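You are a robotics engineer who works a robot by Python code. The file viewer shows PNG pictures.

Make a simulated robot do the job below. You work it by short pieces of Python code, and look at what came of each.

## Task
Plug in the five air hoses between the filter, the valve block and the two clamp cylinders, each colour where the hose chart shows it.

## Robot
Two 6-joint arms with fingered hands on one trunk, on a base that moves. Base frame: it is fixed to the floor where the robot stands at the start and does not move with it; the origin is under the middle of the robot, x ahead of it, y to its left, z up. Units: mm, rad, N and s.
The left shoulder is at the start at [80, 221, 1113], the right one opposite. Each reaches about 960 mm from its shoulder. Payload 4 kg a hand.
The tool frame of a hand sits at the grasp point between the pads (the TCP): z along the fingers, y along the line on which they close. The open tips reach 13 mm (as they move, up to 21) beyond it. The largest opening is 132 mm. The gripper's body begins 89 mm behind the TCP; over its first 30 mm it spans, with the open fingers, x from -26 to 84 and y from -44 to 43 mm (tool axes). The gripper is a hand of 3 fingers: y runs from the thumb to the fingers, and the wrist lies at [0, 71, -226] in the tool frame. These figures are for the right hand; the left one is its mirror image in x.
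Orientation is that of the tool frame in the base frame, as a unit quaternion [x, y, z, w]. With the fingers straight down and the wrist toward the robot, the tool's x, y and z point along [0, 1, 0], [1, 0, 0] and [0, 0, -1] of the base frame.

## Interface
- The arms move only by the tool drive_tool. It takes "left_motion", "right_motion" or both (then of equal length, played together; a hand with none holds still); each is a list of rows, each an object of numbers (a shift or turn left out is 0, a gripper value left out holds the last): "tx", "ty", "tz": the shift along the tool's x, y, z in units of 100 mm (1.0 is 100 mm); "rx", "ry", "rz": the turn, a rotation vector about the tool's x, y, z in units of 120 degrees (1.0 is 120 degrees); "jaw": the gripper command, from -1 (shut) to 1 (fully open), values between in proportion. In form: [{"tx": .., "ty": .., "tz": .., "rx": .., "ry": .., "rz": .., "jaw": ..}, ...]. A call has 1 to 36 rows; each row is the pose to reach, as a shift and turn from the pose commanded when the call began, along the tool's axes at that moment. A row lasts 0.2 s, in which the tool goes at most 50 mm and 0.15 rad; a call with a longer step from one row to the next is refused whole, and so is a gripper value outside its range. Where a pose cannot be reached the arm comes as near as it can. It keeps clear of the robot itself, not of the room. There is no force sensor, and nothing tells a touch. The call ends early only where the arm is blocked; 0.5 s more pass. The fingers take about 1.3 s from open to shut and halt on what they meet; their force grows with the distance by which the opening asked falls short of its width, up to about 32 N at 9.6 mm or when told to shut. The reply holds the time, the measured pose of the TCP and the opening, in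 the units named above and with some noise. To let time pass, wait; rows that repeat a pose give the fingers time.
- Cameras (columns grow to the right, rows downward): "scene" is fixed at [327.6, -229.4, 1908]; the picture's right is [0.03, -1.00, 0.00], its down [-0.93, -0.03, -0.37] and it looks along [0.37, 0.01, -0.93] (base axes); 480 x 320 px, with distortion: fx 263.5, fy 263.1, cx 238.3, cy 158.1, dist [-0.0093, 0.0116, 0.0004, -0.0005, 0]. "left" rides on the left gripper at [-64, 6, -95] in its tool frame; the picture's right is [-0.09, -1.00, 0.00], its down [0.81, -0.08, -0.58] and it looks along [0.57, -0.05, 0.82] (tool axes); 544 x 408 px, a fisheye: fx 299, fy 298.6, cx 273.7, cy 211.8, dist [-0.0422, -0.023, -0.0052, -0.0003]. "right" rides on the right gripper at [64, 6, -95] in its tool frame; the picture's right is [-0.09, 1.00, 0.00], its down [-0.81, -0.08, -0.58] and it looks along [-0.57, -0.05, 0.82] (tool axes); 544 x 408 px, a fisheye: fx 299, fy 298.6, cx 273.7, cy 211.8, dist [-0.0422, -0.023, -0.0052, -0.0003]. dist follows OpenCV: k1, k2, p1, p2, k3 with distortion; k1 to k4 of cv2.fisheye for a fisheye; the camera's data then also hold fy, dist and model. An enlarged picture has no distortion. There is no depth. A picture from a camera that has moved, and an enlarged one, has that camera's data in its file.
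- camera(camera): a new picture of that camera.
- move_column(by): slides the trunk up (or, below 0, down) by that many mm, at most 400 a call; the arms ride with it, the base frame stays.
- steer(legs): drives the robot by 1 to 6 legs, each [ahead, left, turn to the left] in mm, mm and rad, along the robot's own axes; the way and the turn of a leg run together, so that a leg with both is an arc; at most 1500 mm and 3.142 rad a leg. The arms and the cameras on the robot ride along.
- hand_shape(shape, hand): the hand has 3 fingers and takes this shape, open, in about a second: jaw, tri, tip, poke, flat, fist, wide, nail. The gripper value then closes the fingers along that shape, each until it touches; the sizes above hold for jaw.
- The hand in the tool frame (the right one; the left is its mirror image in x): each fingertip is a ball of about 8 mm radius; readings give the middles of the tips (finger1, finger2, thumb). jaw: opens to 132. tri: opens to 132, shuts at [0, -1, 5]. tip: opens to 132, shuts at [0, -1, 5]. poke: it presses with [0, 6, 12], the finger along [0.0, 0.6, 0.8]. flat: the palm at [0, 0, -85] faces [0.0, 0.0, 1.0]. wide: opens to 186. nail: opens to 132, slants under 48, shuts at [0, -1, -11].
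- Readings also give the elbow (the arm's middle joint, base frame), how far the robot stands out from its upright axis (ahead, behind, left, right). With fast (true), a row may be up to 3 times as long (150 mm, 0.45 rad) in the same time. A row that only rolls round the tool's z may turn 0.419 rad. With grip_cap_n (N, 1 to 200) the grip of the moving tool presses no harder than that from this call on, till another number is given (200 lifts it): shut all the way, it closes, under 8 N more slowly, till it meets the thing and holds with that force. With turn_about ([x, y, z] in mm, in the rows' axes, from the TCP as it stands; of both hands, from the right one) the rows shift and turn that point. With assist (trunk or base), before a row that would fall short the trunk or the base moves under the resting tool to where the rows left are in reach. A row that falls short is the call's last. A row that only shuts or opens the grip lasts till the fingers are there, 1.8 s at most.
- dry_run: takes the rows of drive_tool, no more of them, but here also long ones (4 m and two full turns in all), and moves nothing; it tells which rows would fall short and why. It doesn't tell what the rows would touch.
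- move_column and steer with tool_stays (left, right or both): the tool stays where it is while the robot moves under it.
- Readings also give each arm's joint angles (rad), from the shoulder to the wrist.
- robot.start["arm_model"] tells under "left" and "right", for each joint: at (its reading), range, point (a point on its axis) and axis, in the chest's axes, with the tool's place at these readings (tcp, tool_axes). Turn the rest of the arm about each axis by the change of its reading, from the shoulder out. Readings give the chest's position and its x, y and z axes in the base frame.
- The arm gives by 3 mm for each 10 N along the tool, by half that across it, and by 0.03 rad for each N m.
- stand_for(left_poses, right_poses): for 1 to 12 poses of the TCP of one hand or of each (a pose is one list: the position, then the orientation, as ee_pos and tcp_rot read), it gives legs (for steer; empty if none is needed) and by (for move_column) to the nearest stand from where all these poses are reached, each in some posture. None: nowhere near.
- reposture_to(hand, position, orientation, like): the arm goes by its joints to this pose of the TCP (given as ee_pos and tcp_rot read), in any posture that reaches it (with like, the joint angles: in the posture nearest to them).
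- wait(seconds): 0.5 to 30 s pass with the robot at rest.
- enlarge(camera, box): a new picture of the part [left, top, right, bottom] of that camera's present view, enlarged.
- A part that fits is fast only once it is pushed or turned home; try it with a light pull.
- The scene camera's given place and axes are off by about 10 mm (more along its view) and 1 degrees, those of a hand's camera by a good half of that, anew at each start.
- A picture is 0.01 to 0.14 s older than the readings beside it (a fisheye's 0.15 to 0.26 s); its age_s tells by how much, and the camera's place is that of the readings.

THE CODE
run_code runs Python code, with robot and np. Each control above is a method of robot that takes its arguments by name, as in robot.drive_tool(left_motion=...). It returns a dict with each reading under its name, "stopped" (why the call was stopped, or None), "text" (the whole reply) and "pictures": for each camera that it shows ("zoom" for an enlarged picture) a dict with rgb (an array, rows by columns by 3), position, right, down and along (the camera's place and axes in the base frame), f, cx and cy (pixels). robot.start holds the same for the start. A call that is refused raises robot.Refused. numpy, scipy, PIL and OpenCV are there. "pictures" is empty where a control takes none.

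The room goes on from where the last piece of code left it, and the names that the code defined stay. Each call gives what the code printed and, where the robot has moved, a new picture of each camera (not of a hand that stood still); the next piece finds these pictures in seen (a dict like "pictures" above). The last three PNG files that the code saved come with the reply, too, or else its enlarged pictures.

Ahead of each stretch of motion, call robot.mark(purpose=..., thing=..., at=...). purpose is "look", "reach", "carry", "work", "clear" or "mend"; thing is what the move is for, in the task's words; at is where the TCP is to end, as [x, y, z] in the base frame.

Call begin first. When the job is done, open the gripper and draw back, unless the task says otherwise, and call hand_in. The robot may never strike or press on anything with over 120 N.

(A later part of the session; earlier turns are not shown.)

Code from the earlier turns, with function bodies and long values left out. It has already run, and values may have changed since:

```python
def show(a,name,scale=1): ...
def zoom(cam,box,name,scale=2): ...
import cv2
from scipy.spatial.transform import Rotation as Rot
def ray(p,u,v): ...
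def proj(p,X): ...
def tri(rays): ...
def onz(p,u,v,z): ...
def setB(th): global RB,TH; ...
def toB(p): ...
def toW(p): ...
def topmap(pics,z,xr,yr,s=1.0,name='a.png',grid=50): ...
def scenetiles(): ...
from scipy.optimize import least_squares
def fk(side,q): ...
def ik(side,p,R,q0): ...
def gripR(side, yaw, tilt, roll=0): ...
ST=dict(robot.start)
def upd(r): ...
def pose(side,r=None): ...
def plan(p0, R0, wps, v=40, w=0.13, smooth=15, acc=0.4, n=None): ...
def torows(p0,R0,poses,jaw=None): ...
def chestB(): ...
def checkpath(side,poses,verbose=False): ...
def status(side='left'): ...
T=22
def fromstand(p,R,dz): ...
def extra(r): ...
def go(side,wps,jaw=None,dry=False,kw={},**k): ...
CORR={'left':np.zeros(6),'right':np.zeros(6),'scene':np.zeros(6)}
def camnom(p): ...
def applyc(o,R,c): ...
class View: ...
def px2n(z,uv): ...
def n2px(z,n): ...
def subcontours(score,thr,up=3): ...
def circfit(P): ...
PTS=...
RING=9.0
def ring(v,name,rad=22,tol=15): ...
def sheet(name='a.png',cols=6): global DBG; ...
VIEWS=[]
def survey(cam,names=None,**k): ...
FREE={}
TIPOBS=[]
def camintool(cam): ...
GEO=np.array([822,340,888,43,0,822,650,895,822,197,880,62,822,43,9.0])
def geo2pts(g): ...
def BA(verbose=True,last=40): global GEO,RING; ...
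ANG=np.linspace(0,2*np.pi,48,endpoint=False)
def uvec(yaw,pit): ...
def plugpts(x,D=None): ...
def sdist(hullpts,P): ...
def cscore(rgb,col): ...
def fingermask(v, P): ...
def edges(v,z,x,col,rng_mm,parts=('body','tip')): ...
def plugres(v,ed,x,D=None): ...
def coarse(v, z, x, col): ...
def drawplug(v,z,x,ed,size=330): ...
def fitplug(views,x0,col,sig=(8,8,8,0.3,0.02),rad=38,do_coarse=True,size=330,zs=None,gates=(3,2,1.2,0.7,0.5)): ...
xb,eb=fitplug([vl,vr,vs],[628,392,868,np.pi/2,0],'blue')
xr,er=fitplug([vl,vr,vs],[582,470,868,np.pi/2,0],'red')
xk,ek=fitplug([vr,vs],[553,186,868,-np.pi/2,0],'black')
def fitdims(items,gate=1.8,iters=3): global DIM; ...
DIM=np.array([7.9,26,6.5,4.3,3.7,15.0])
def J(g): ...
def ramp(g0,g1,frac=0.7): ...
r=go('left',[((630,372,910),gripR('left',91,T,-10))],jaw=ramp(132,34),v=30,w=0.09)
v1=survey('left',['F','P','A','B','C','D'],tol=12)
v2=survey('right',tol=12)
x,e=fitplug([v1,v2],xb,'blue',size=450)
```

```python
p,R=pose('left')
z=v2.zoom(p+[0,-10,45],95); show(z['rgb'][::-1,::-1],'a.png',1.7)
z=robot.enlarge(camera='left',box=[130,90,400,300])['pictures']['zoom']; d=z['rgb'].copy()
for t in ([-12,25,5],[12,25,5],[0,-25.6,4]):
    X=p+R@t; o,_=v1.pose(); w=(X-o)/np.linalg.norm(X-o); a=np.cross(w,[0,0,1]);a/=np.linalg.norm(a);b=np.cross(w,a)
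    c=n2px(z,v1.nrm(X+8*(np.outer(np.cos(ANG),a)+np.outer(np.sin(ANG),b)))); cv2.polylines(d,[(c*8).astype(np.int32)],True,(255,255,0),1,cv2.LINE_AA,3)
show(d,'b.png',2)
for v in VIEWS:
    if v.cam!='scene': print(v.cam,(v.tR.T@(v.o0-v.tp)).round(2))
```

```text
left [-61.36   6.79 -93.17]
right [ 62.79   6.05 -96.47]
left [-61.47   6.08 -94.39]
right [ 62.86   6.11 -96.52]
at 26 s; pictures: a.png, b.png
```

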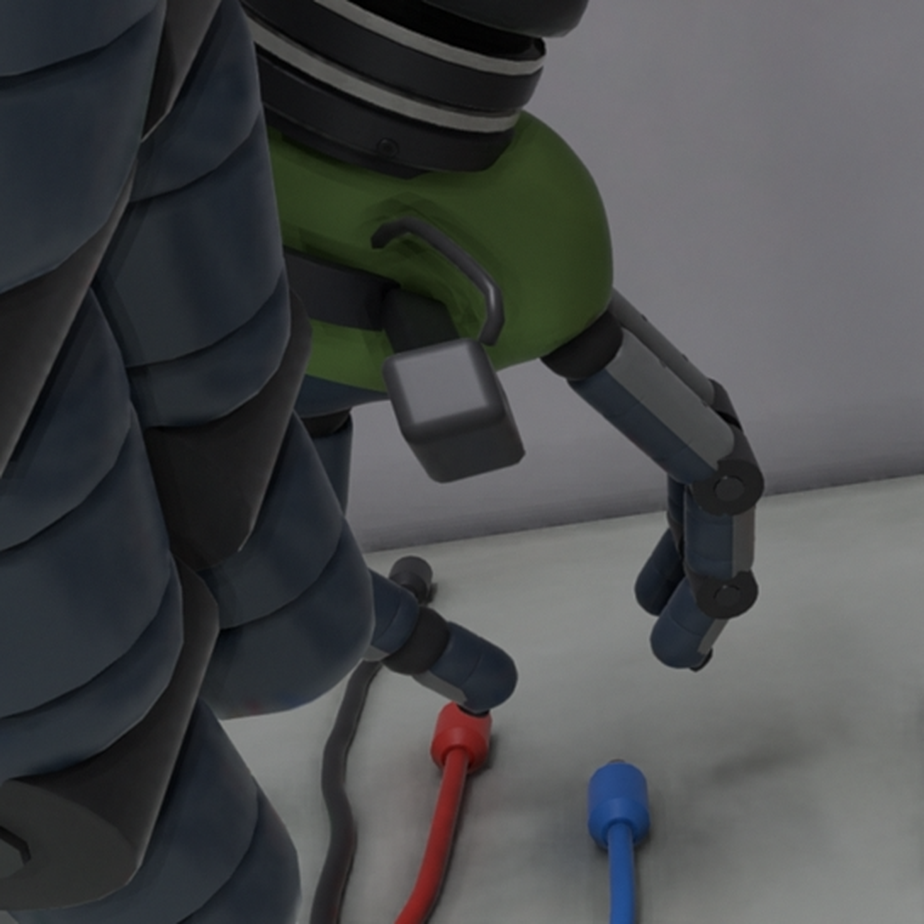

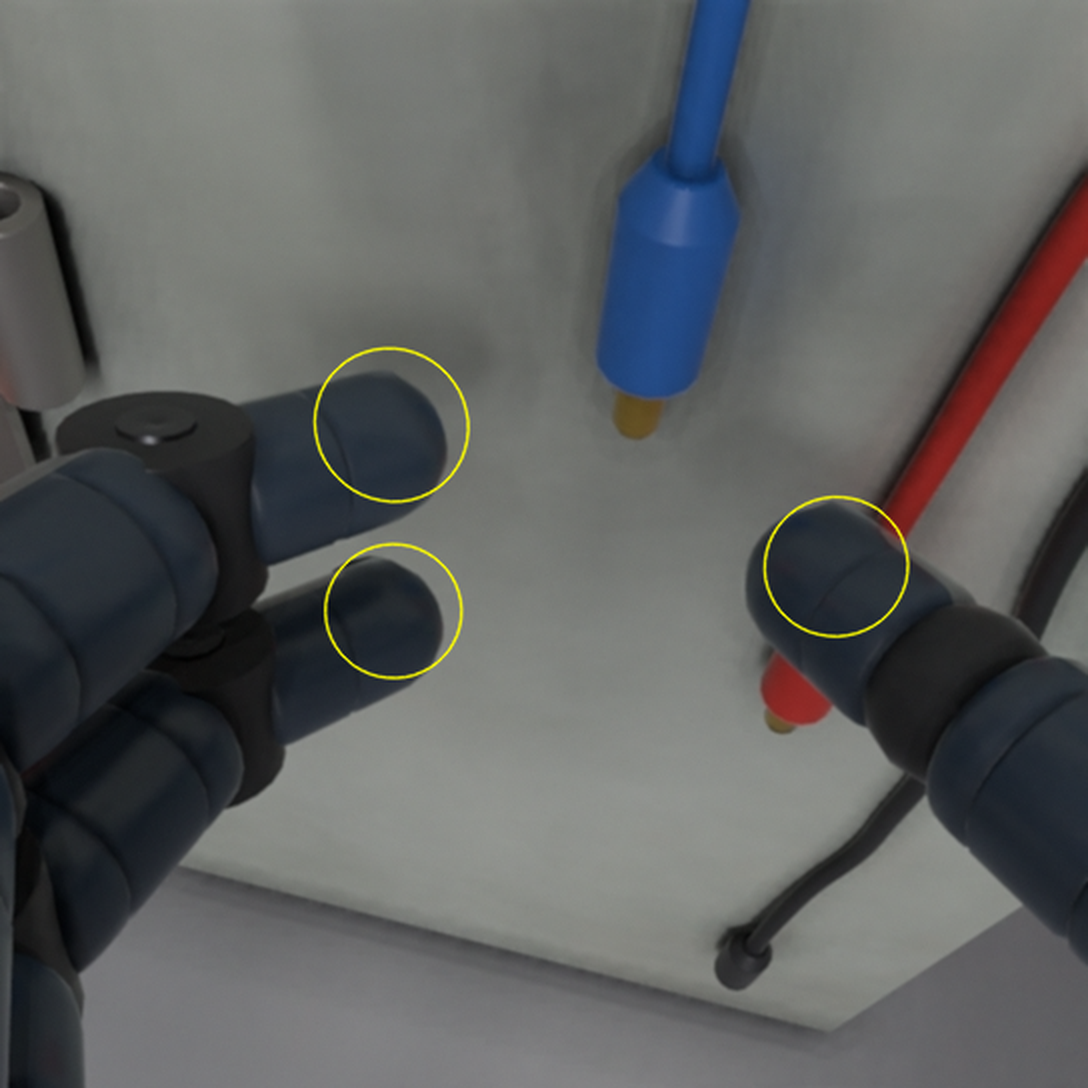

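```python
CIT={'left':(np.array([-64,6,-95.]),camintool('left')[1]),'right':(np.array([64,6,-95.]),camintool('right')[1])}
def camintool(cam): return CIT[cam]
def toolfromcam(cam,o0,R0):
    t,Rc=CIT[cam]; R=R0@Rc.T; return o0-R@t,R
def pose(side,r=None):
    return toolfromcam(side,*camnom(robot.camera(camera=side)['pictures'][side]))
for v in VIEWS:
    if v.cam!='scene': v.tp,v.tR=toolfromcam(v.cam,v.o0,v.R0)
TIPOBS[:]=[('left',np.array(t,float),px2n(z,np.array(u)/2-0.25),0.5) for t,u in (([-12,25.05,5],(376,443)),([12,25.05,5],(381,619)),([0,-25.8,4],(816,573)))]
import io,contextlib
def quiet(f,*a,**k):
    with contextlib.redirect_stdout(io.StringIO()): return f(*a,**k)
def plugobs(v,z,x,col,key):
    x1,e=quiet(fitplug,[v],x,col,sig=(3,3,3,0.05,0.01),zs=[z],size=220)
    n=sum(len(E) for _,E in e[0][1])
    if n<45: return
    m=x1[:3]-uvec(x1[3],x1[4])*10; v.obs[key]=dict(n=v.nrm(m),sg=1.3); FREE.setdefault(key,m)
    print(v.cam,key,m.round(1),n)
xb=x.copy()
for (v,zz),_ in eb[:2]+e: plugobs(v,zz,xb,'blue','bL')
for (v,zz),_ in er: plugobs(v,zz,xr,'red','rL')
for (v,zz),_ in ek: plugobs(v,zz,xk,'black','kR')
xg=np.array([524,443,858,np.pi/2,0]); xkl=np.array([552,668,858,np.pi/2,0])
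vs2=View('scene'); VIEWS.append(vs2)
for v in (v1,vs2,v2):
    for xx,col,key in ((xg,'green','gL'),(xkl,'black','kL')):
        zz=v.zoom(xx[:3]-[0,10,0],38)
        if zz is not None: plugobs(v,zz,xx,col,key)
sheet('a.png'); 
```

```text
left bL [632.9 379.3 857. ] 149
right bL [631.6 379.4 859.1] 74
left bL [632.4 378.3 859.4] 135
right bL [631.6 379.1 859.2] 74
left rL [586.7 459.6 858.7] 99
right rL [586.2 459.5 859.6] 61
scene rL [586.9 458.  857.5] 109
right kR [555.1 196.7 858.5] 79
scene kR [555.9 195.3 857.5] 152
left kL [553.  660.4 861. ] 53
scene gL [523.9 434.3 856.6] 143
scene kL [553.6 658.5 858.2] 137
at 26 s; pictures: a.png
```

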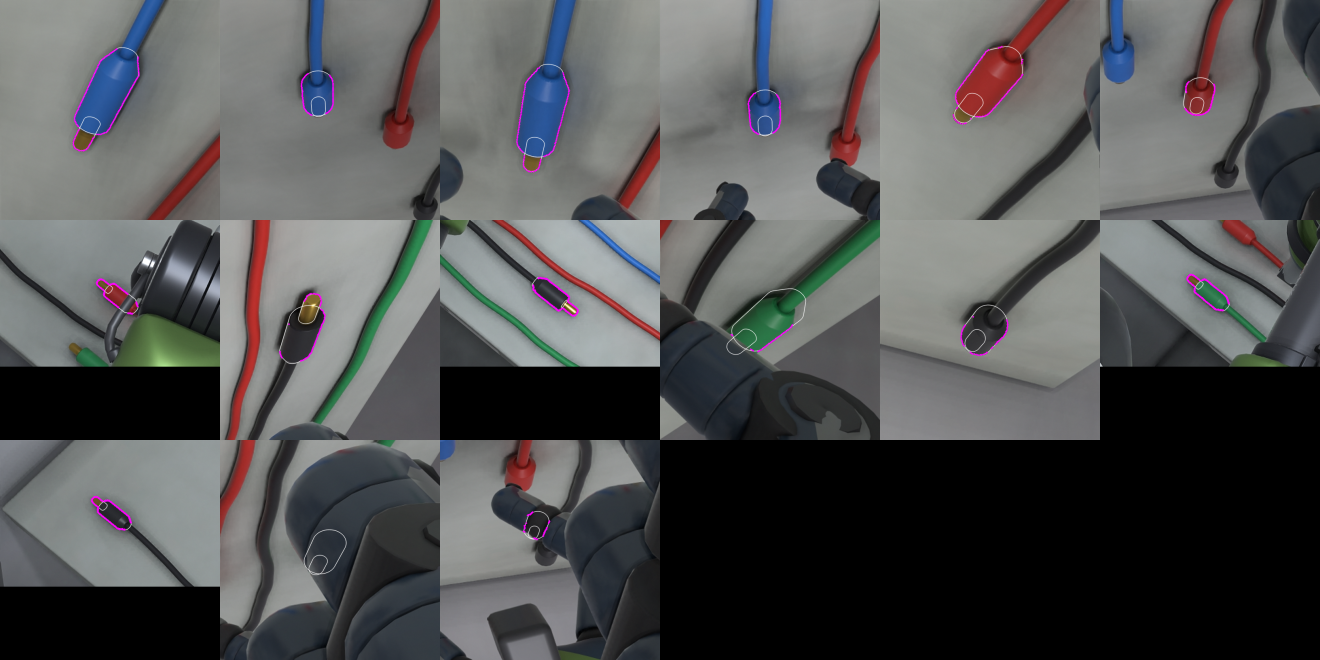

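```python
import inspect
ZP=858.0
def BA(verbose=True):
    global GEO,RING,ZP
    cams=['left','right','scene']; fr=list(FREE); VV=[v for v in VIEWS if v.obs]; hv=[v for v in VV if v.cam!='scene']
    x0=np.r_[GEO,np.concatenate([CORR[c] for c in cams]),np.concatenate([FREE[k] for k in fr]),np.concatenate([v.d for v in hv])]
    nf=33+3*len(fr)
    def unpack(x):
        g=x[:15]; i=15
        for c in cams: CORR[c]=x[i:i+6].copy(); i+=6
        for k in fr: FREE[k]=x[i:i+3].copy(); i+=3
        for v in hv: v.d=x[i:i+6].copy(); i+=6
        return g
    def vres(v,P,g,rep=False):
        o,R=v.pose(); res=[];e=[]
        for k,ob in v.obs.items():
            X=ob['X'] if 'X' in ob else P[k]
            c=(X-o)@R; D=np.linalg.norm(c); er=(c[:2]-ob['n']*c[2])*c[2]/D
            sg=ob.get('sg',1)*(0.08+D*0.0004)/ob.get('cov',1)**2; res+=[er[0]/sg,er[1]/sg]; e.append(np.hypot(*er))
            if 'size' in ob and v.cam!='scene' and ob['cov']>0.8 and D<300: res.append((ob['size']*D-g[14])/(0.03+D*0.0003))
        if v.cam!='scene': res+=list(v.d[:3]/0.4)+list(v.d[3:]/0.0012)
        if rep: print(v.cam,v.t,'n',len(e),'max %.2f'%max(e),'d',v.d[:3].round(2),(v.d[3:]*1000).round(1))
        return res
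    lens=[]
    def f(x,rep=False):
        g=unpack(x); P=geo2pts(g); P.update(FREE); res=[]; lens.clear()
        for i,v in enumerate(VV): r=vres(v,P,g,rep and (verbose is True or i>=len(VV)-verbose)); lens.append((len(res),len(res)+len(r))); res+=r
        for cam,pt,n,sg in TIPOBS:
            o,R=applyc(*CIT[cam],CORR[cam]); c=(pt-o)@R; er=c[:2]-n*c[2]; res+=list(er/sg)
            if rep and verbose is True: print('tip',cam,pt,er.round(2))
        for c in cams:
            s=1 if c=='scene' else 0.6; res+=list(CORR[c][:3]/(8*s))+list(CORR[c][3:]/(0.014*s))
        u=np.array([np.cos(g[4]),np.sin(g[4]),0])
        for k in('F','Ll','Rl'): res.append((P[k]-P['D'])@u/0.5)
        zz=np.array([FREE[k][2] for k in fr]); res+=list((zz-zz.mean())/0.25)
        return np.array(res)
    def jac(x):
        r0=f(x); Jm=np.zeros((len(r0),len(x))); L=dict(zip(map(id,VV),list(lens)))
        for i in range(nf):
            y=x.copy(); y[i]+=1e-5; Jm[:,i]=(f(y)-r0)/1e-5
        for j in range(6):
            y=x.copy(); y[nf+j::6]+=1e-5; d=(f(y)-r0)/1e-5
            for m,v in enumerate(hv): a,b=L[id(v)]; Jm[a:b,nf+6*m+j]=d[a:b]
        return Jm
    s=least_squares(f,x0,jac=jac,loss='soft_l1',f_scale=2,x_scale='jac',max_nfev=15); f(s.x,bool(verbose)); GEO=s.x[:15].copy(); PTS.update(geo2pts(GEO)); RING=GEO[14]
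    C=np.sqrt(np.diag(np.linalg.inv(s.jac.T@s.jac))); ZP=np.mean([FREE[k][2] for k in fr])
    print('cost %.1f'%s.cost,'geo',GEO.round(2),'yaw deg %.2f'%np.degrees(GEO[4]),'sd',C[:3].round(2),'plug z %.2f'%ZP)
    for i,c in enumerate(cams[:3 if verbose is True else 2]): print(c,CORR[c][:3].round(2),np.degrees(CORR[c][3:]).round(2),'sd',C[15+6*i:18+6*i].round(2))
BA(); print({k:v.round(1) for k,v in FREE.items()})
def drawtips(v,side,tips,rad=60,name='b.png',flip=True,scale=1.7):
    p,R=pose(side); z=v.zoom(p,rad); d=z['rgb'].copy()
    for t in tips:
        X=p+R@np.array(t,float); o,_=v.pose(); w=(X-o)/np.linalg.norm(X-o); a=np.cross(w,[0,0,1]);a/=np.linalg.norm(a);b=np.cross(w,a)
        c=n2px(z,v.nrm(X+7.7*(np.outer(np.cos(ANG),a)+np.outer(np.sin(ANG),b)))); cv2.polylines(d,[(c*8).astype(np.int32)],True,(255,255,0),1,cv2.LINE_AA,3)
    show(d[::-1,::-1] if flip else d,name,scale); return z
zt=drawtips(v2,'left',([-12,25,5],[12,25,5],[0,-25.8,4]),45,flip=False,scale=2)
print(pose('left')[0],toB(ST['left_ee_pos']))
```

```text
scene 21.8 n 11 max 0.18 d [0. 0. 0.] [0. 0. 0.]
left 21.8 n 7 max 0.08 d [-0.1   0.28  0.02] [-0.5 -0.1 -0.3]
right 21.8 n 11 max 0.13 d [ 0.01  0.01 -0.01] [-0.1 -0.1  0. ]
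left 25.7 n 5 max 0.06 d [ 0.   -0.29 -0.04] [0.6 0.1 0. ]
right 25.7 n 10 max 0.06 d [ 0.   -0.02  0.03] [-0.1 -0.1  0.1]
scene 25.7 n 2 max 0.19 d [0. 0. 0.] [0. 0. 0.]
tip left [-12.    25.05   5.  ] [ 0.21 -0.44]
tip left [12.   25.05  5.  ] [0.04 0.03]
tip left [  0.  -25.8   4. ] [-0.09  0.45]
cost 5.4 geo [824.01 321.63 903.15  41.94  -0.   824.3  624.93 908.36 823.81 175.76 893.33  60.   823.72  25.94   9.07] yaw deg -0.06 sd [1.43 1.43 1.27] plug z 861.59
left [-1.11  3.02 -0.48] [ 0.04  0.03 -0.41] sd [0.54 0.48 1.17]
right [ 1.84 -0.64  2.52] [-0.37 -0.49  0.25] sd [2.28 1.19 2.13]
scene [6.82 3.46 2.74] [-0.65  0.09  0.6 ] sd [5.65 5.66 5.48]
{'bL': array([630.8, 376. , 861.6]), 'rL': array([585.9, 455.9, 861.6]), 'kR': array([555.1, 194.9, 861.6]), 'kL': array([553. , 655.4, 861.6]), 'gL': array([523.2, 431.9, 861.6])}
[629.437 374.917 910.325] [629.426 372.391 910.   ]
at 26 s; pictures: b.png
```

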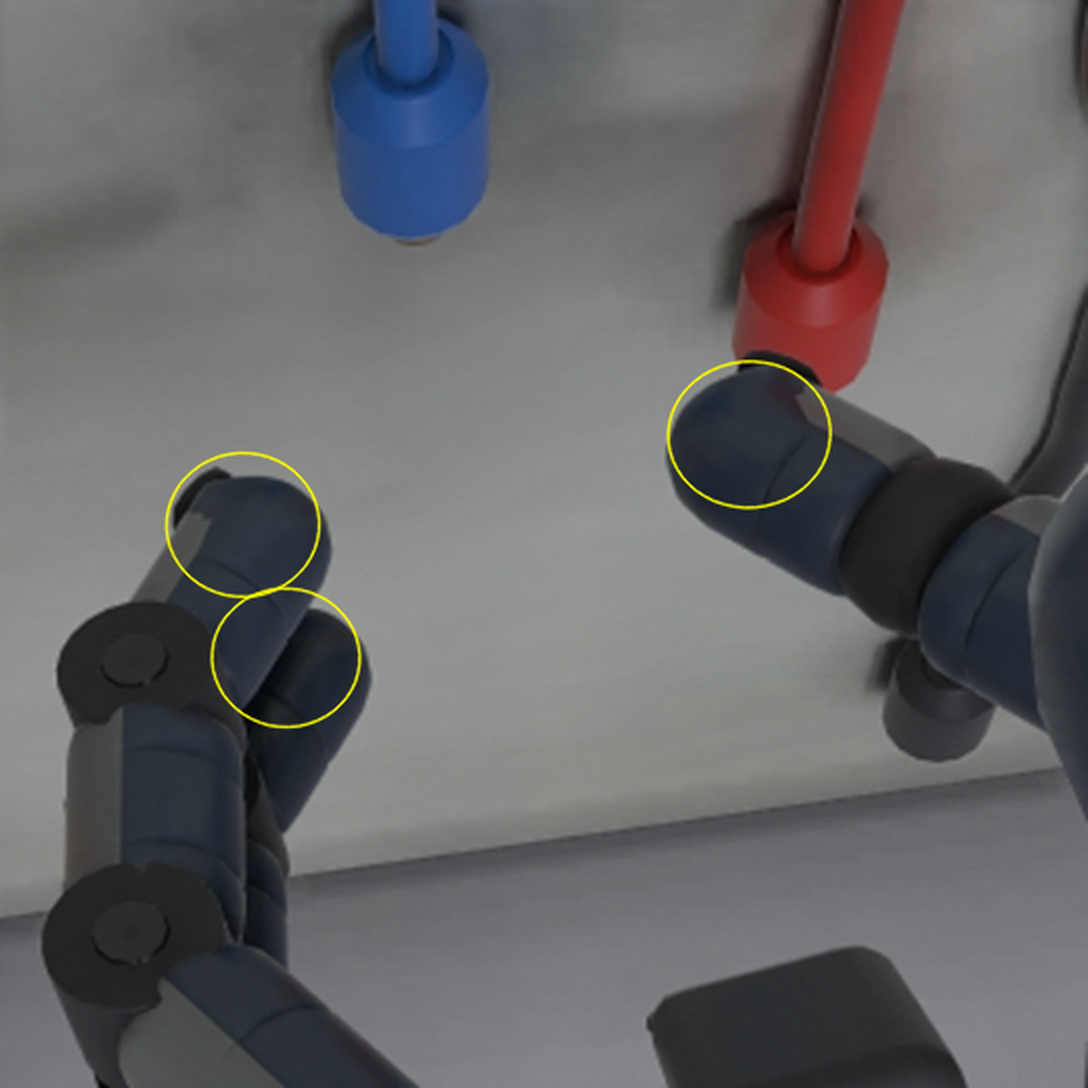

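```python
p,R=pose('left')
for k,t,u in (('t1',[-12,25,5],(260,540)),('t2',[12,25,5],(301,671)),('t3',[0,-25.8,4],(746,443))):
    v2.obs[k]=dict(X=p+R@np.array(t,float),n=px2n(zt,np.array(u)/2-0.25),sg=4)
BA(2); print({k:v.round(1) for k,v in FREE.items()})
T=7
def graspose(x,roll=-3,s=21.4,dz=-0.5,T_=None):
    T_=T if T_ is None else T_
    u=uvec(x[3],0); R=gripR('left',np.degrees(x[3]),T_,roll)
    c=np.r_[(x[:3]-u*s)[:2],ZP]; p=c-R@np.array([0,-0.4,4.7])
    low=min((R@np.array(t))[2] for t in([-12,17,5],[12,17,5],[0,-17,4])); p[2]=ZP-low+dz
    return p,R
xb=np.r_[FREE['bL']+[0,10,0],np.radians(90.2),0]
pg,Rg=graspose(xb); print(pg)
go('left',[(pg+[0,0,14],Rg),(pg,Rg)],v=16,w=0.08,smooth=5,dry=True);
```

```text
right 25.7 n 13 max 1.29 d [ 0.   -0.03  0.04] [-0.1 -0.1 -0. ]
scene 25.7 n 2 max 0.16 d [0. 0. 0.] [0. 0. 0.]
cost 7.7 geo [825.32 322.2  901.83  42.14  -0.   825.7  626.91 906.95 825.11 175.66 891.94  60.28 824.98  25.12   9.12] yaw deg -0.07 sd [1.2  1.37 0.99] plug z 860.00
left [-1.27  2.96  0.19] [ 0.09  0.06 -0.35] sd [0.53 0.48 1.06]
right [ 0.94 -1.58  1.79] [-0.37 -0.5   0.25] sd [2.21 0.98 2.08]
{'bL': array([631.2, 377.1, 860. ]), 'rL': array([586.1, 457.5, 860. ]), 'kR': array([555.1, 195. , 860. ]), 'kL': array([553. , 657.8, 860. ]), 'gL': array([523.1, 433.2, 860. ])}
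[631.433 365.155 865.027]
7 rows; model margin (np.float64(0.05103981057812601), array([ 0.372,  0.009,  0.   ,  1.347, -0.341, -1.922, -0.364]))
every row is in reach
left fingertips at the last pose, as now bent (base frame): [[735.0, -122.0, 861.0], [749.0, -103.0, 863.0], [701.0, -81.0, 861.0]]
at 26 s; pictures: scene
```

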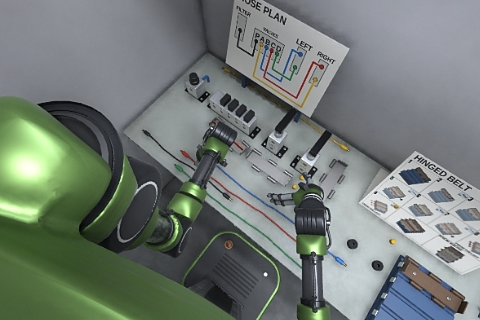

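```python
robot.mark(purpose='reach',thing='blue air hose, left plug',at=toW(pg).tolist())
r=go('left',[(pg+[0,0,14],Rg),(pg,Rg)],v=16,w=0.08,smooth=5,jaw=ramp(34,28)); print(r['left_fingertips'])
v3=survey('left',['A','B','C'],tol=8); v4=View('right'); DBG=[]
x,e=fitplug([v3,v4],xb,'blue',size=500,sig=(3,3,3,.1,.02)); sheet('a.png',cols=2)
def intool(x,side='left'):
    p,R=pose(side); return R.T@(x[:3]-p),R.T@uvec(x[3],x[4])
print(intool(x))
```

```text
t 27.5 left B [630.1 365.7 865.6] gap 29.0 q [ 0.367 -0.002  0.     1.368 -0.34  -1.936 -0.354] stopped None
left joints allow a turn about the tool's z of: [2.618, -3.491]
 rows 7 err [-1.3  0.6  0.5] rot [0.005 0.004 0.007]
[[-12.0, 22.4, 5.4], [11.7, 22.5, 4.8], [-0.2, -22.6, 3.5]]
left A [825.5 448.7 901.9] r 9.03 cov 1.00
blue face [631.9  388.08 859.81] yaw 90.0 pitch 0.2 sd [0.05 0.2  0.19] [0.1 0.4] n [122, 29] rms [0.41, 1.32]
(array([21.402,  1.705,  8.636]), array([0.992, 0.01 , 0.124]))
at 28 s; pictures: scene, left, a.png
```

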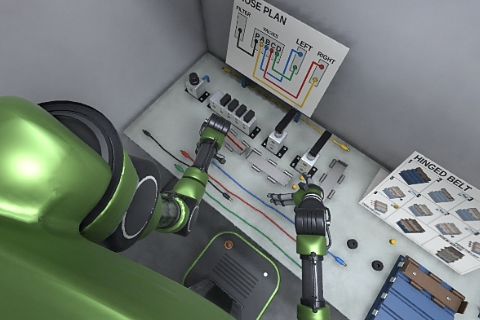

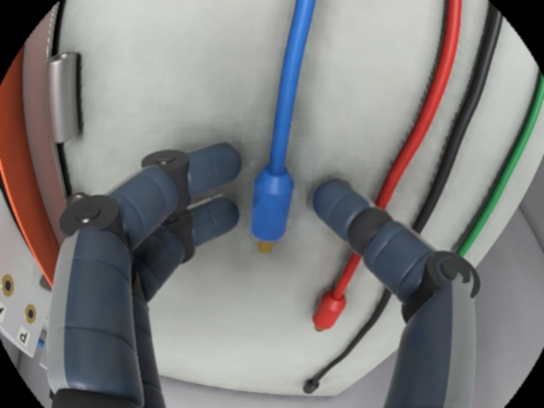

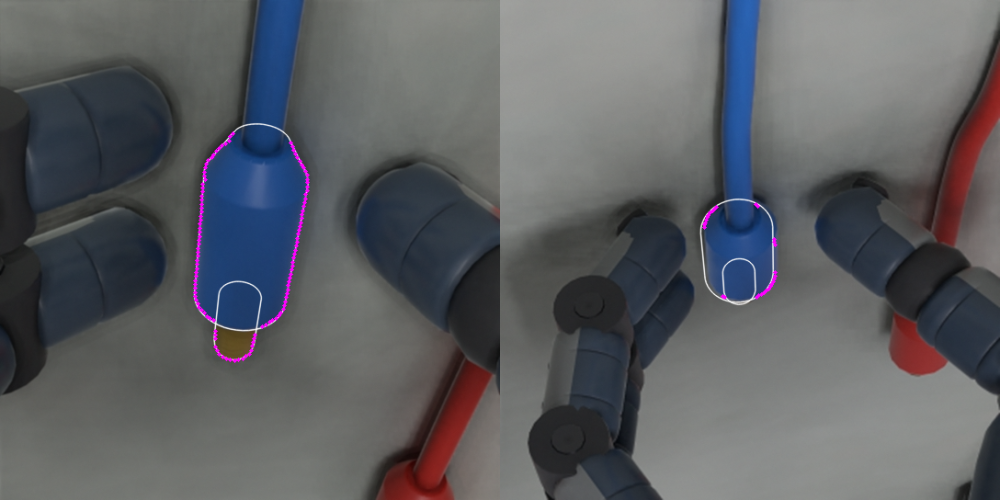

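```python
r=upd(robot.drive_tool(left_motion=[dict(jaw=-1)])); status(); extra(r); print(r['left_fingertips'])
v3=View('left'); v4=View('right'); DBG=[]
x,e=fitplug([v3,v4],x,'blue',size=540,sig=(3,3,3,.15,.1)); sheet('a.png',cols=2)
print(intool(x))
```

```text
t 29.2 left B [630.1 365.5 865.4] gap 9.7 q [ 0.367 -0.002  0.     1.368 -0.339 -1.936 -0.354] stopped None
left joints allow a turn about the tool's z of: [2.618, -3.491]
[[-11.7, 9.6, 4.8], [11.9, 13.0, 4.9], [0.4, -12.3, 3.4]]
blue face [630.15 390.42 859.18] yaw 94.0 pitch 2.2 sd [0.06 0.37 0.32] [0.2 0.6] n [60, 11] rms [0.33, 1.29]
(array([23.962, -0.   ,  9.422]), array([ 0.995, -0.058,  0.085]))
at 30 s; pictures: scene, left, a.png
```

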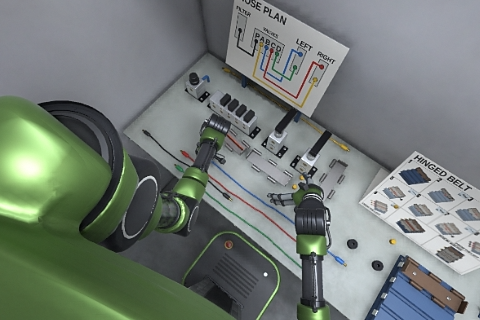

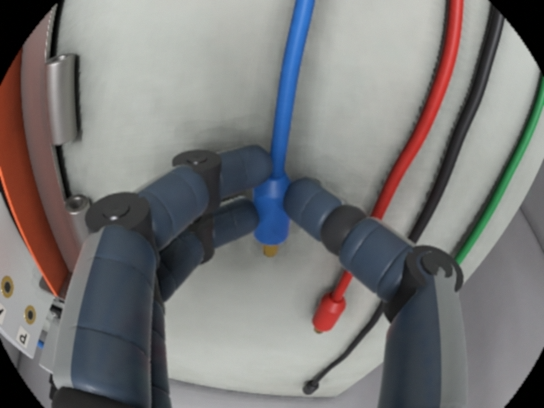

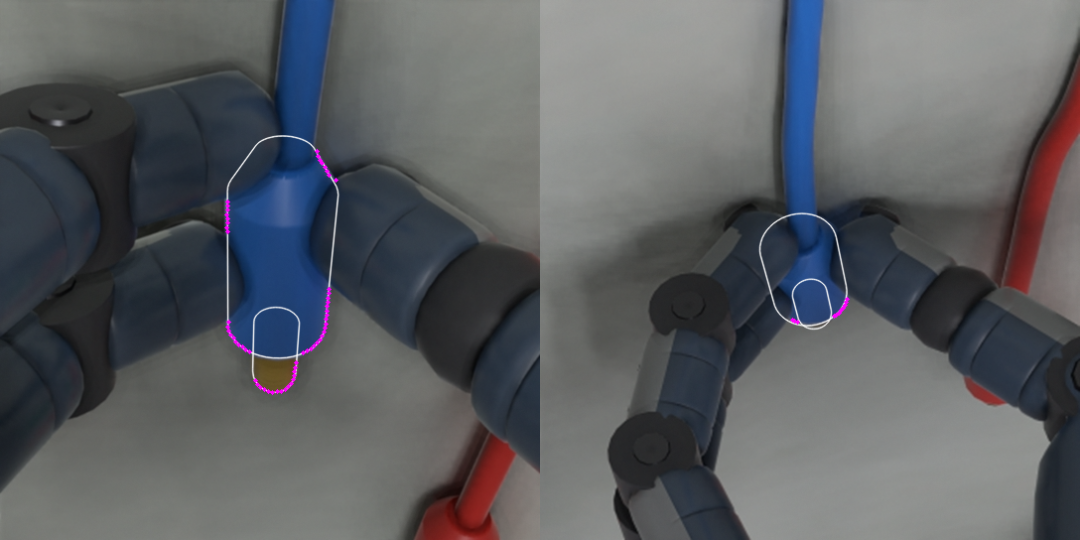

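```python
p,R=pose('left'); R1=gripR('left',90,T,-12); p1=p+[2,0,38]
robot.mark(purpose='carry',thing='blue air hose, left plug to valve port B',at=toW((780,406,908)).tolist())
r=go('left',[(p1,R1)],v=12,w=0.08); print(r['left_fingertips'])
def held(xt,col,views,**k):
    p,R=pose('left'); u=R@xt[1]; x0=np.r_[p+R@xt[0],np.arctan2(u[1],u[0]),np.arcsin(u[2])]
    x,e=fitplug(views,x0,col,**{**dict(size=500,sig=(2,2,2,.1,.08)),**k}); xt=intool(x); print(' in tool',xt[0].round(2),xt[1].round(3)); return x,xt
xt=(np.array([23.96,0,9.4]),np.array([0.995,-0.058,0.085]))
v3=survey('left',['A','B','C'],tol=8); v4=View('right'); DBG=[]
x,xt=held(xt,'blue',[v3,v4]); sheet('a.png',cols=2)
```

```text
t 31.4 left B [634.5 364.9 905. ] gap 8.6 q [ 0.407 -0.115  0.     1.618 -0.302 -1.908 -0.415] stopped None
left joints allow a turn about the tool's z of: [2.443, -3.491]
 rows 6 err [ 2.4 -0.5  1.5] rot [ 0.001  0.004 -0.005]
[[-12.1, 10.8, 4.9], [11.9, 13.0, 4.9], [0.3, -13.1, 4.2]]
left A [825.5 447.6 904.8] r 9.04 cov 1.00
left B [825.4 405.8 904.7] r 9.05 cov 1.00
left C [825.4 363.7 904.6] r 9.07 cov 1.00
blue face [635.76 390.18 896.57] yaw 93.6 pitch 0.6 sd [0.06 0.32 0.29] [0.3 0.6] n [63, 11] rms [0.23, 1.35]
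 in tool [24.03 -0.55 11.5 ] [ 0.993 -0.063  0.099]
at 31 s; pictures: scene, left, a.png
```

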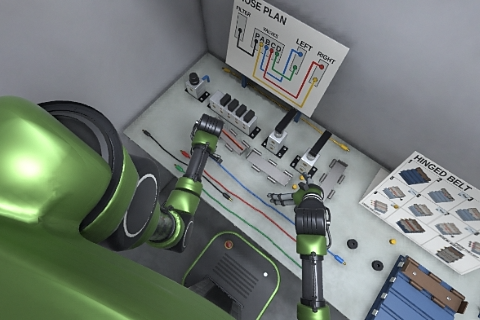

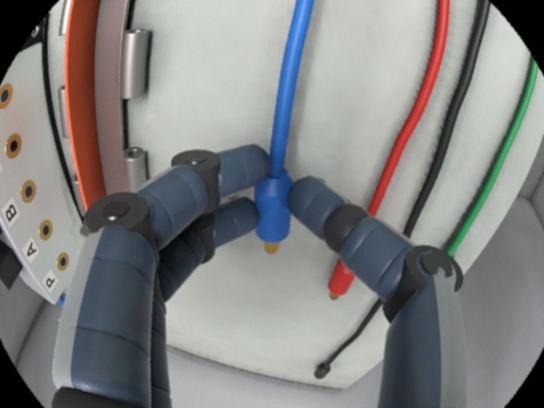

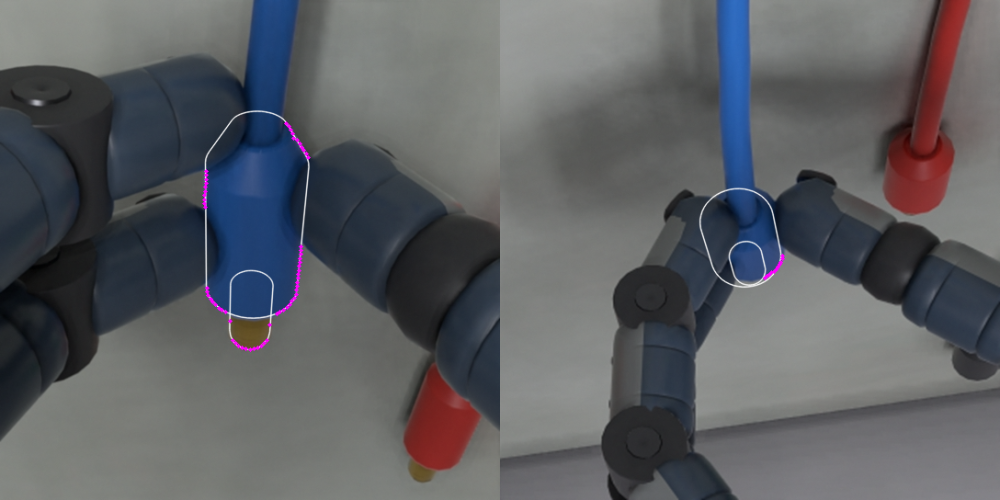

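```python
VIEWS.pop()
print(v3.pic['age_s'],v3.tp)
r=upd(robot.wait(seconds=0.5)); status(); print(r['left_fingertips'])
v3=survey('left',['A','B','C'],tol=8); v4=View('right'); DBG=[]; print(v3.tp)
x,xt=held(xt,'blue',[v3]); sheet('a.png',cols=2)
```

```text
0.24 [634.457 364.933 904.968]
t 31.9 left B [634.3 365.  905. ] gap 9.2 q [ 0.407 -0.115  0.     1.618 -0.302 -1.908 -0.415] stopped None
[[-12.1, 10.8, 4.9], [11.9, 13.0, 4.9], [0.3, -12.5, 2.7]]
left A [825.5 447.6 904.4] r 9.04 cov 1.00
left B [825.4 405.8 904.3] r 9.06 cov 1.00
left C [825.4 363.7 904.2] r 9.08 cov 1.00
[634.28  364.966 904.976]
blue face [635.54 389.93 896.87] yaw 94.1 pitch -0.4 sd [0.08 0.42 0.38] [0.2 0.5] n [56] rms [0.22]
 in tool [23.78 -0.54 11.18] [ 0.991 -0.076  0.113]
at 32 s; pictures: scene, a.png
```

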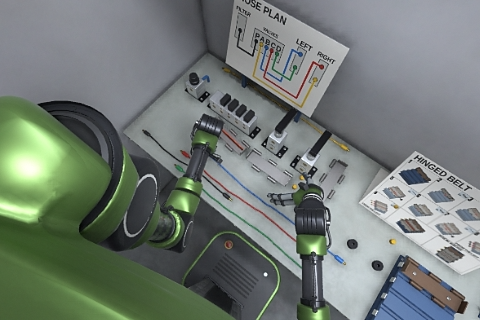

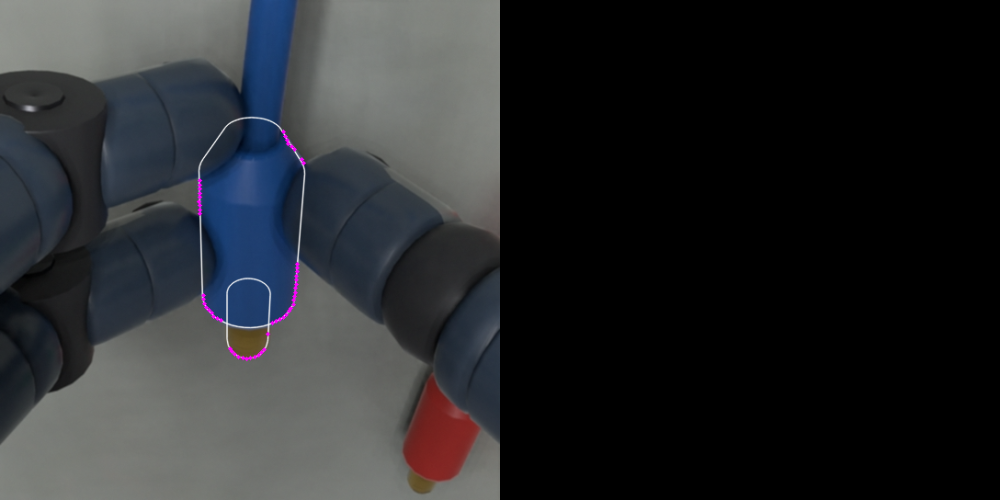

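```python
import types,re
SGT,SGR=1.1,0.003
def register(v):
    # this view's own pose error from the fixed points it sees
    P=dict(PTS); P.update(FREE)
    def f(d):
        v.d=d.copy(); o,R=v.pose(); res=list(d[:3]/SGT)+list(d[3:]/SGR)
        for k,ob in v.obs.items():
            c=((ob['X'] if 'X' in ob else P[k])-o)@R; D=np.linalg.norm(c); er=(c[:2]-ob['n']*c[2])*c[2]/D; sg=ob.get('sg',1)*(0.08+D*0.0004)/ob.get('cov',1)**2; res+=list(er/sg)
            if 'size' in ob and ob['cov']>0.8 and D<300: res.append((ob['size']*D-RING)/(0.03+D*0.0003))
        return np.array(res)
    s=least_squares(f,v.d,loss='soft_l1',f_scale=2,x_scale=[1,1,1,.003,.003,.003]); f(s.x); print(' reg',v.cam,list(v.obs),v.d[:3].round(2),(v.d[3:]*1e3).round(1),'cost %.1f'%s.cost)
def BA(verbose=True):
    global GEO,RING,ZP
    cams=['left','right','scene']; fr=list(FREE); VV=[v for v in VIEWS if v.obs]; hv=[v for v in VV if v.cam!='scene']
    x0=np.r_[GEO,np.concatenate([CORR[c] for c in cams]),np.concatenate([FREE[k] for k in fr]),np.concatenate([v.d for v in hv])]
    nf=33+3*len(fr)
    def unpack(x):
        g=x[:15]; i=15
        for c in cams: CORR[c]=x[i:i+6].copy(); i+=6
        for k in fr: FREE[k]=x[i:i+3].copy(); i+=3
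        for v in hv: v.d=x[i:i+6].copy(); i+=6
        return g
    def vres(v,P,g,rep=False):
        o,R=v.pose(); res=[];e=[]
        for k,ob in v.obs.items():
            X=ob['X'] if 'X' in ob else P[k]
            c=(X-o)@R; D=np.linalg.norm(c); er=(c[:2]-ob['n']*c[2])*c[2]/D
            sg=ob.get('sg',1)*(0.08+D*0.0004)/ob.get('cov',1)**2; res+=[er[0]/sg,er[1]/sg]; e.append(np.hypot(*er))
            if 'size' in ob and v.cam!='scene' and ob['cov']>0.8 and D<300: res.append((ob['size']*D-g[14])/(0.03+D*0.0003))
        if v.cam!='scene': res+=list(v.d[:3]/SGT)+list(v.d[3:]/SGR)
        if rep: print(v.cam,v.t,'n',len(e),'max %.2f'%max(e),'d',v.d[:3].round(2),(v.d[3:]*1000).round(1))
        return res
    lens=[]
    def f(x,rep=False):
        g=unpack(x); P=geo2pts(g); P.update(FREE); res=[]; lens.clear()
        for i,v in enumerate(VV): r=vres(v,P,g,rep and (verbose is True or i>=len(VV)-verbose)); lens.append((len(res),len(res)+len(r))); res+=r
        for cam,pt,n,sg in TIPOBS:
            o,R=applyc(*CIT[cam],CORR[cam]); c=(pt-o)@R; er=c[:2]-n*c[2]; res+=list(er/sg)
        for c in cams:
            s=1 if c=='scene' else 0.6; res+=list(CORR[c][:3]/(8*s))+list(CORR[c][3:]/(0.014*s))
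        u=np.array([np.cos(g[4]),np.sin(g[4]),0])
        for k in('F','Ll','Rl'): res.append((P[k]-P['D'])@u/0.5)
        zz=np.array([FREE[k][2] for k in fr]); res+=list((zz-zz.mean())/0.25)
        return np.array(res)
    def jac(x):
        r0=f(x); Jm=np.zeros((len(r0),len(x))); L=dict(zip(map(id,VV),list(lens)))
        for i in range(nf):
            y=x.copy(); y[i]+=1e-5; Jm[:,i]=(f(y)-r0)/1e-5
        for j in range(6):
            y=x.copy(); y[nf+j::6]+=1e-5; d=(f(y)-r0)/1e-5
            for m,v in enumerate(hv): a,b=L[id(v)]; Jm[a:b,nf+6*m+j]=d[a:b]
        return Jm
    s=least_squares(f,x0,jac=jac,loss='soft_l1',f_scale=2,x_scale='jac',max_nfev=15); f(s.x,bool(verbose)); GEO=s.x[:15].copy(); PTS.update(geo2pts(GEO)); RING=GEO[14]
    C=np.sqrt(np.diag(np.linalg.inv(s.jac.T@s.jac))); ZP=np.mean([FREE[k][2] for k in fr])
    print('cost %.1f'%s.cost,'geo',GEO.round(2),'yaw deg %.2f'%np.degrees(GEO[4]),'sd',C[:3].round(2),'plug z %.2f'%ZP)
    for i,c in enumerate(cams[:3 if verbose is True else 2]): print(c,CORR[c][:3].round(2),np.degrees(CORR[c][3:]).round(2),'sd',C[15+6*i:18+6*i].round(2))
def alignR(R,u_tool,target):
    a=R@u_tool; c=np.cross(a,target); s=np.linalg.norm(c)
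    return Rot.from_rotvec(c/max(s,1e-9)*np.arctan2(s,a@target)).as_matrix()@R
def inspose(xt,port,gap,roll=0):
    ax=uvec(GEO[4],0); R=alignR(gripR('left',0,T,roll),xt[1],ax)
    return PTS[port]-ax*gap-R@xt[0],R
pi,Ri=inspose(xt,'B',27); p,R=pose('left'); print(pi)
wps=[((p+pi)/2+[0,0,14],gripR('left',42,T,-8)),(pi,Ri)]
ps=plan(p,R,wps,v=30,w=0.13); print(len(ps),checkpath('left',ps))
```

```text
[773.569 407.904 910.231]
15 (np.float64(0.10260267733759054), array([ 0.328,  0.115,  0.   ,  1.349, -0.653, -1.136, -1.77 ]))
at 32 s; pictures: none, as the robot has not moved
```

```python
robot.mark(purpose='carry',thing='blue air hose, left plug to valve port B',at=toW(pi).tolist())
r=go('left',wps,v=30,w=0.13); print(r['left_fingertips'])
v3=survey('left',['F','P','A','B','C','D','Ll','Lu'],tol=8,rad=16); v4=survey('right',tol=10); sheet('b.png'); BA(8)
x,xt=held(xt,'blue',[v3]); x2,e=fitplug([v3,v4],x,'blue',size=500,sig=(3,3,3,.1,.1)); sheet('a.png',cols=3); print(PTS['B'])
```

```text
t 35.2 left B [772.4 407.  908.4] gap 9.3 q [ 0.328  0.098  0.     1.372 -0.649 -1.141 -1.766] stopped None
left joints allow a turn about the tool's z of: [0.873, -5.061]
 rows 15 err [-1.2 -0.9 -1.8] rot [-0.002 -0.004  0.005]
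[[-12.1, 10.8, 4.9], [11.9, 13.0, 4.9], [0.3, -12.5, 2.7]]
left A [825.5 447.3 904.8] r 9.03 cov 0.64
left B [825.4 405.8 903.6] r 9.04 cov 1.00
right P [825.5 491.3 901.6] r 8.27 cov 0.81
right A [825.5 449.  901.7] r 8.42 cov 0.89
right B [825.4 406.8 901.7] r 8.65 cov 1.00
right C [825.4 364.7 901.7] r 8.93 cov 1.00
right D [825.3 322.5 901.7] r 8.98 cov 1.00
right Ll [825.1 175.9 891.8] r 9.07 cov 1.00
right Lu [825.1 175.8 952.2] r 9.09 cov 1.00
right Rl [825.   25.3 891.9] r 9.15 cov 1.00
right Ru [825.   25.2 952.2] r 9.10 cov 1.00
right 21.8 n 11 max 0.15 d [ 0.04  0.04 -0.01] [-0.2 -0.3  0.2]
left 25.7 n 5 max 0.03 d [-0.56 -0.64 -0.08] [ 0.7 -0.5 -0.4]
right 25.7 n 13 max 1.13 d [ 0.02 -0.08  0.07] [-0.4 -0.3 -0.1]
scene 25.7 n 2 max 0.10 d [0. 0. 0.] [0. 0. 0.]
left 27.5 n 1 max 0.01 d [-0.06 -0.21 -0.39] [ 0.  -0.7  0.3]
left 31.9 n 3 max 0.04 d [ 0.54 -0.7   0.9 ] [0.9 1.9 1. ]
left 35.2 n 2 max 0.73 d [ 0.41 -0.57  0.07] [ 0.7  0.2 -1.6]
right 35.2 n 9 max 0.05 d [-0.03 -0.05 -0.02] [-0.4 -0.4  0.2]
cost 10.2 geo [826.02 321.88 902.32  42.24  -0.   826.56 627.33 907.41 825.73 175.04 892.37  60.32 825.52  24.21   9.13] yaw deg -0.11 sd [1.08 0.97 0.85] plug z 859.83
left [-1.05  2.99 -0.01] [ 0.11  0.01 -0.42] sd [0.53 0.5  0.89]
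right [ 0.5  -1.7   0.76] [-0.43 -0.52  0.15] sd [2.2  1.11 2.21]
blue face [796.75 406.75 899.  ] yaw 1.0 pitch -0.9 sd [0.42 0.07 0.41] [0.2 0.7] n [53] rms [0.26]
 in tool [23.03 -1.54 12.22] [ 0.987 -0.089  0.133]
blue face [794.69 406.7  900.84] yaw 1.2 pitch -2.8 sd [0.12 0.08 0.08] [0.2 0.3] n [51, 83] rms [1.23, 0.24]
[826.177 406.362 902.319]
at 35 s; pictures: scene, left, b.png, a.png
```

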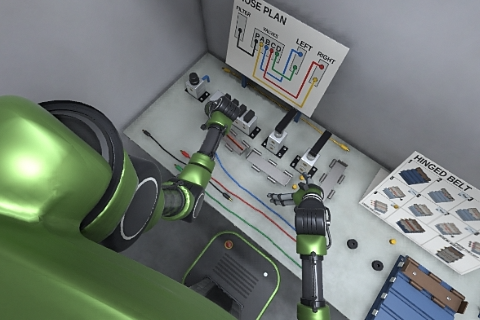

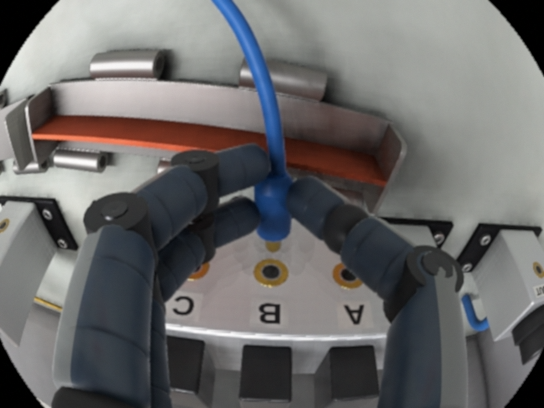

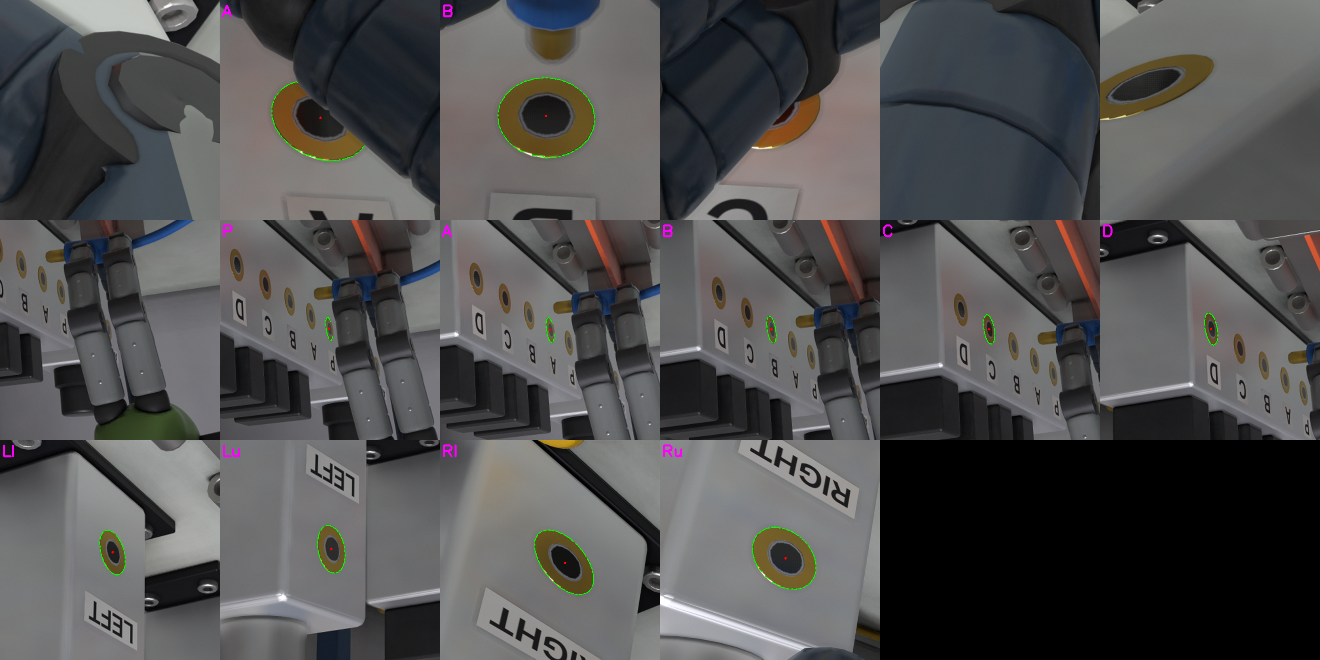

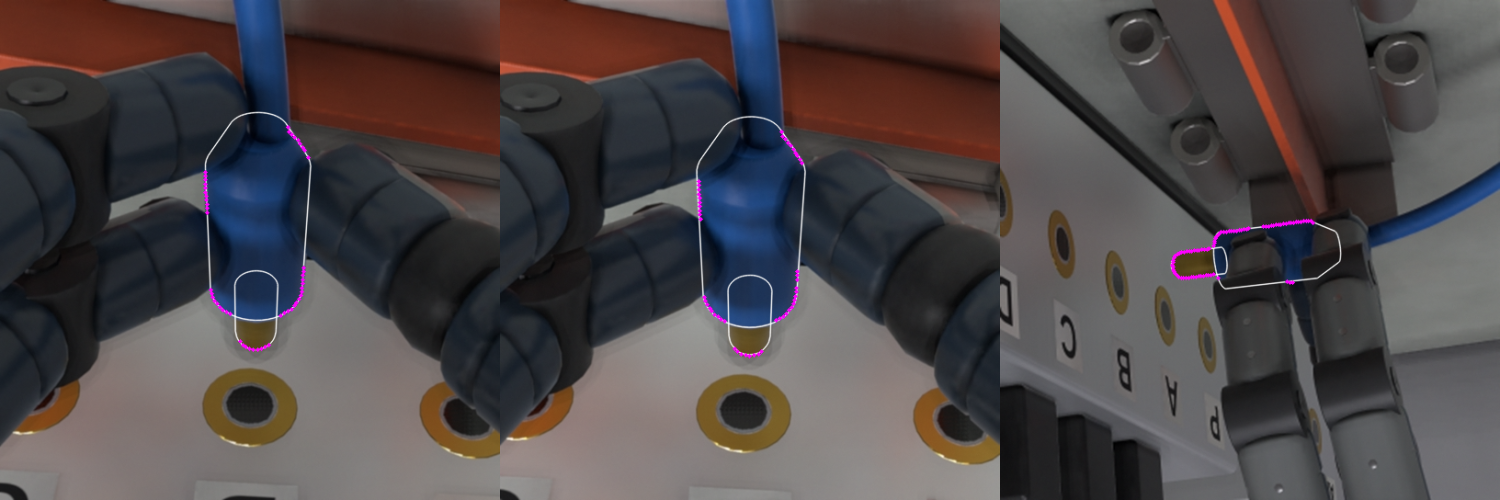

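```python
def correction(x,port,gap):
    p,R=pose('left'); xt=(R.T@(x[:3]-p),R.T@uvec(x[3],x[4])); ax=uvec(GEO[4],0); R1=alignR(R,xt[1],ax)
    return PTS[port]-ax*gap-R1@xt[0],R1,xt
def report(x,port):
    ax=uvec(GEO[4],0); u=uvec(x[3],x[4]); t=x[:3]+u*13-PTS[port]; f=x[:3]-PTS[port]; lat=np.cross([0,0,1],ax)
    print(' %s: face gap %.2f; tip off y %.2f z %.2f; face off y %.2f z %.2f; yaw %.1f pitch %.1f'%(port,-f@ax,t@lat,t[2],f@lat,f[2],np.degrees(x[3]-GEO[4]),np.degrees(x[4])))
SAMPLES=[(v3,v4,x2.copy(),e,'blue')]
p1,R1,xt=correction(x2,'B',18.5); print(p1,xt)
robot.mark(purpose='work',thing='blue air hose, push into valve port B',at=toW(p1+[18.5,0,0]).tolist())
r=go('left',[(p1,R1)],v=6,w=0.03)
def look2(col,port,names,xt,rnames=None,**k):
    global DBG
    a=quiet(survey,'left',names,tol=6,rad=16); register(a); b=quiet(survey,'right',rnames,tol=10); register(b); DBG=[]
    p,R=pose('left'); u=R@xt[1]; x0=np.r_[p+R@xt[0],np.arctan2(u[1],u[0]),np.arcsin(u[2])]
    x,e=fitplug([a,b],x0,col,**{**dict(size=540,sig=(3,3,3,.1,.1)),**k}); sheet('a.png',cols=2); report(x,port); SAMPLES.append((a,b,x.copy(),e,col)); print(' in tool',*intool(x))
    return x
x=look2('blue','B',['A','B','C'],xt)
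```

```text
[785.057 407.181 908.803] (array([21.204, -1.335, 10.147]), array([ 0.982, -0.092,  0.165]))
t 36.6 left B [785.1 406.9 909. ] gap 9.3 q [ 0.332  0.103  0.     1.361 -0.634 -1.086 -1.763] stopped None
left joints allow a turn about the tool's z of: [0.873, -5.236]
 rows 5 err [-0.  -0.3  0.2] rot [-0.006  0.005 -0.004]
 reg left ['B'] [ 0.07 -1.04  0.56] [ 1.1  0.1 -0. ] cost 0.7
 reg right ['A', 'B', 'C', 'D', 'Ll', 'Lu', 'Rl', 'Ru'] [ 0.1   0.   -0.01] [-0.3 -0.4  0.2] cost 0.5
blue face [807.87 405.57 901.48] yaw -0.7 pitch -1.1 sd [0.14 0.07 0.09] [0.2 0.3] n [48, 79] rms [0.81, 0.34]
 B: face gap 18.30; tip off y -0.96 z -1.09; face off y -0.83 z -0.84; yaw -0.6 pitch -1.1
 in tool [21.32  -0.958 11.117] [ 0.98  -0.086  0.18 ]
at 37 s; pictures: scene, left, a.png
```

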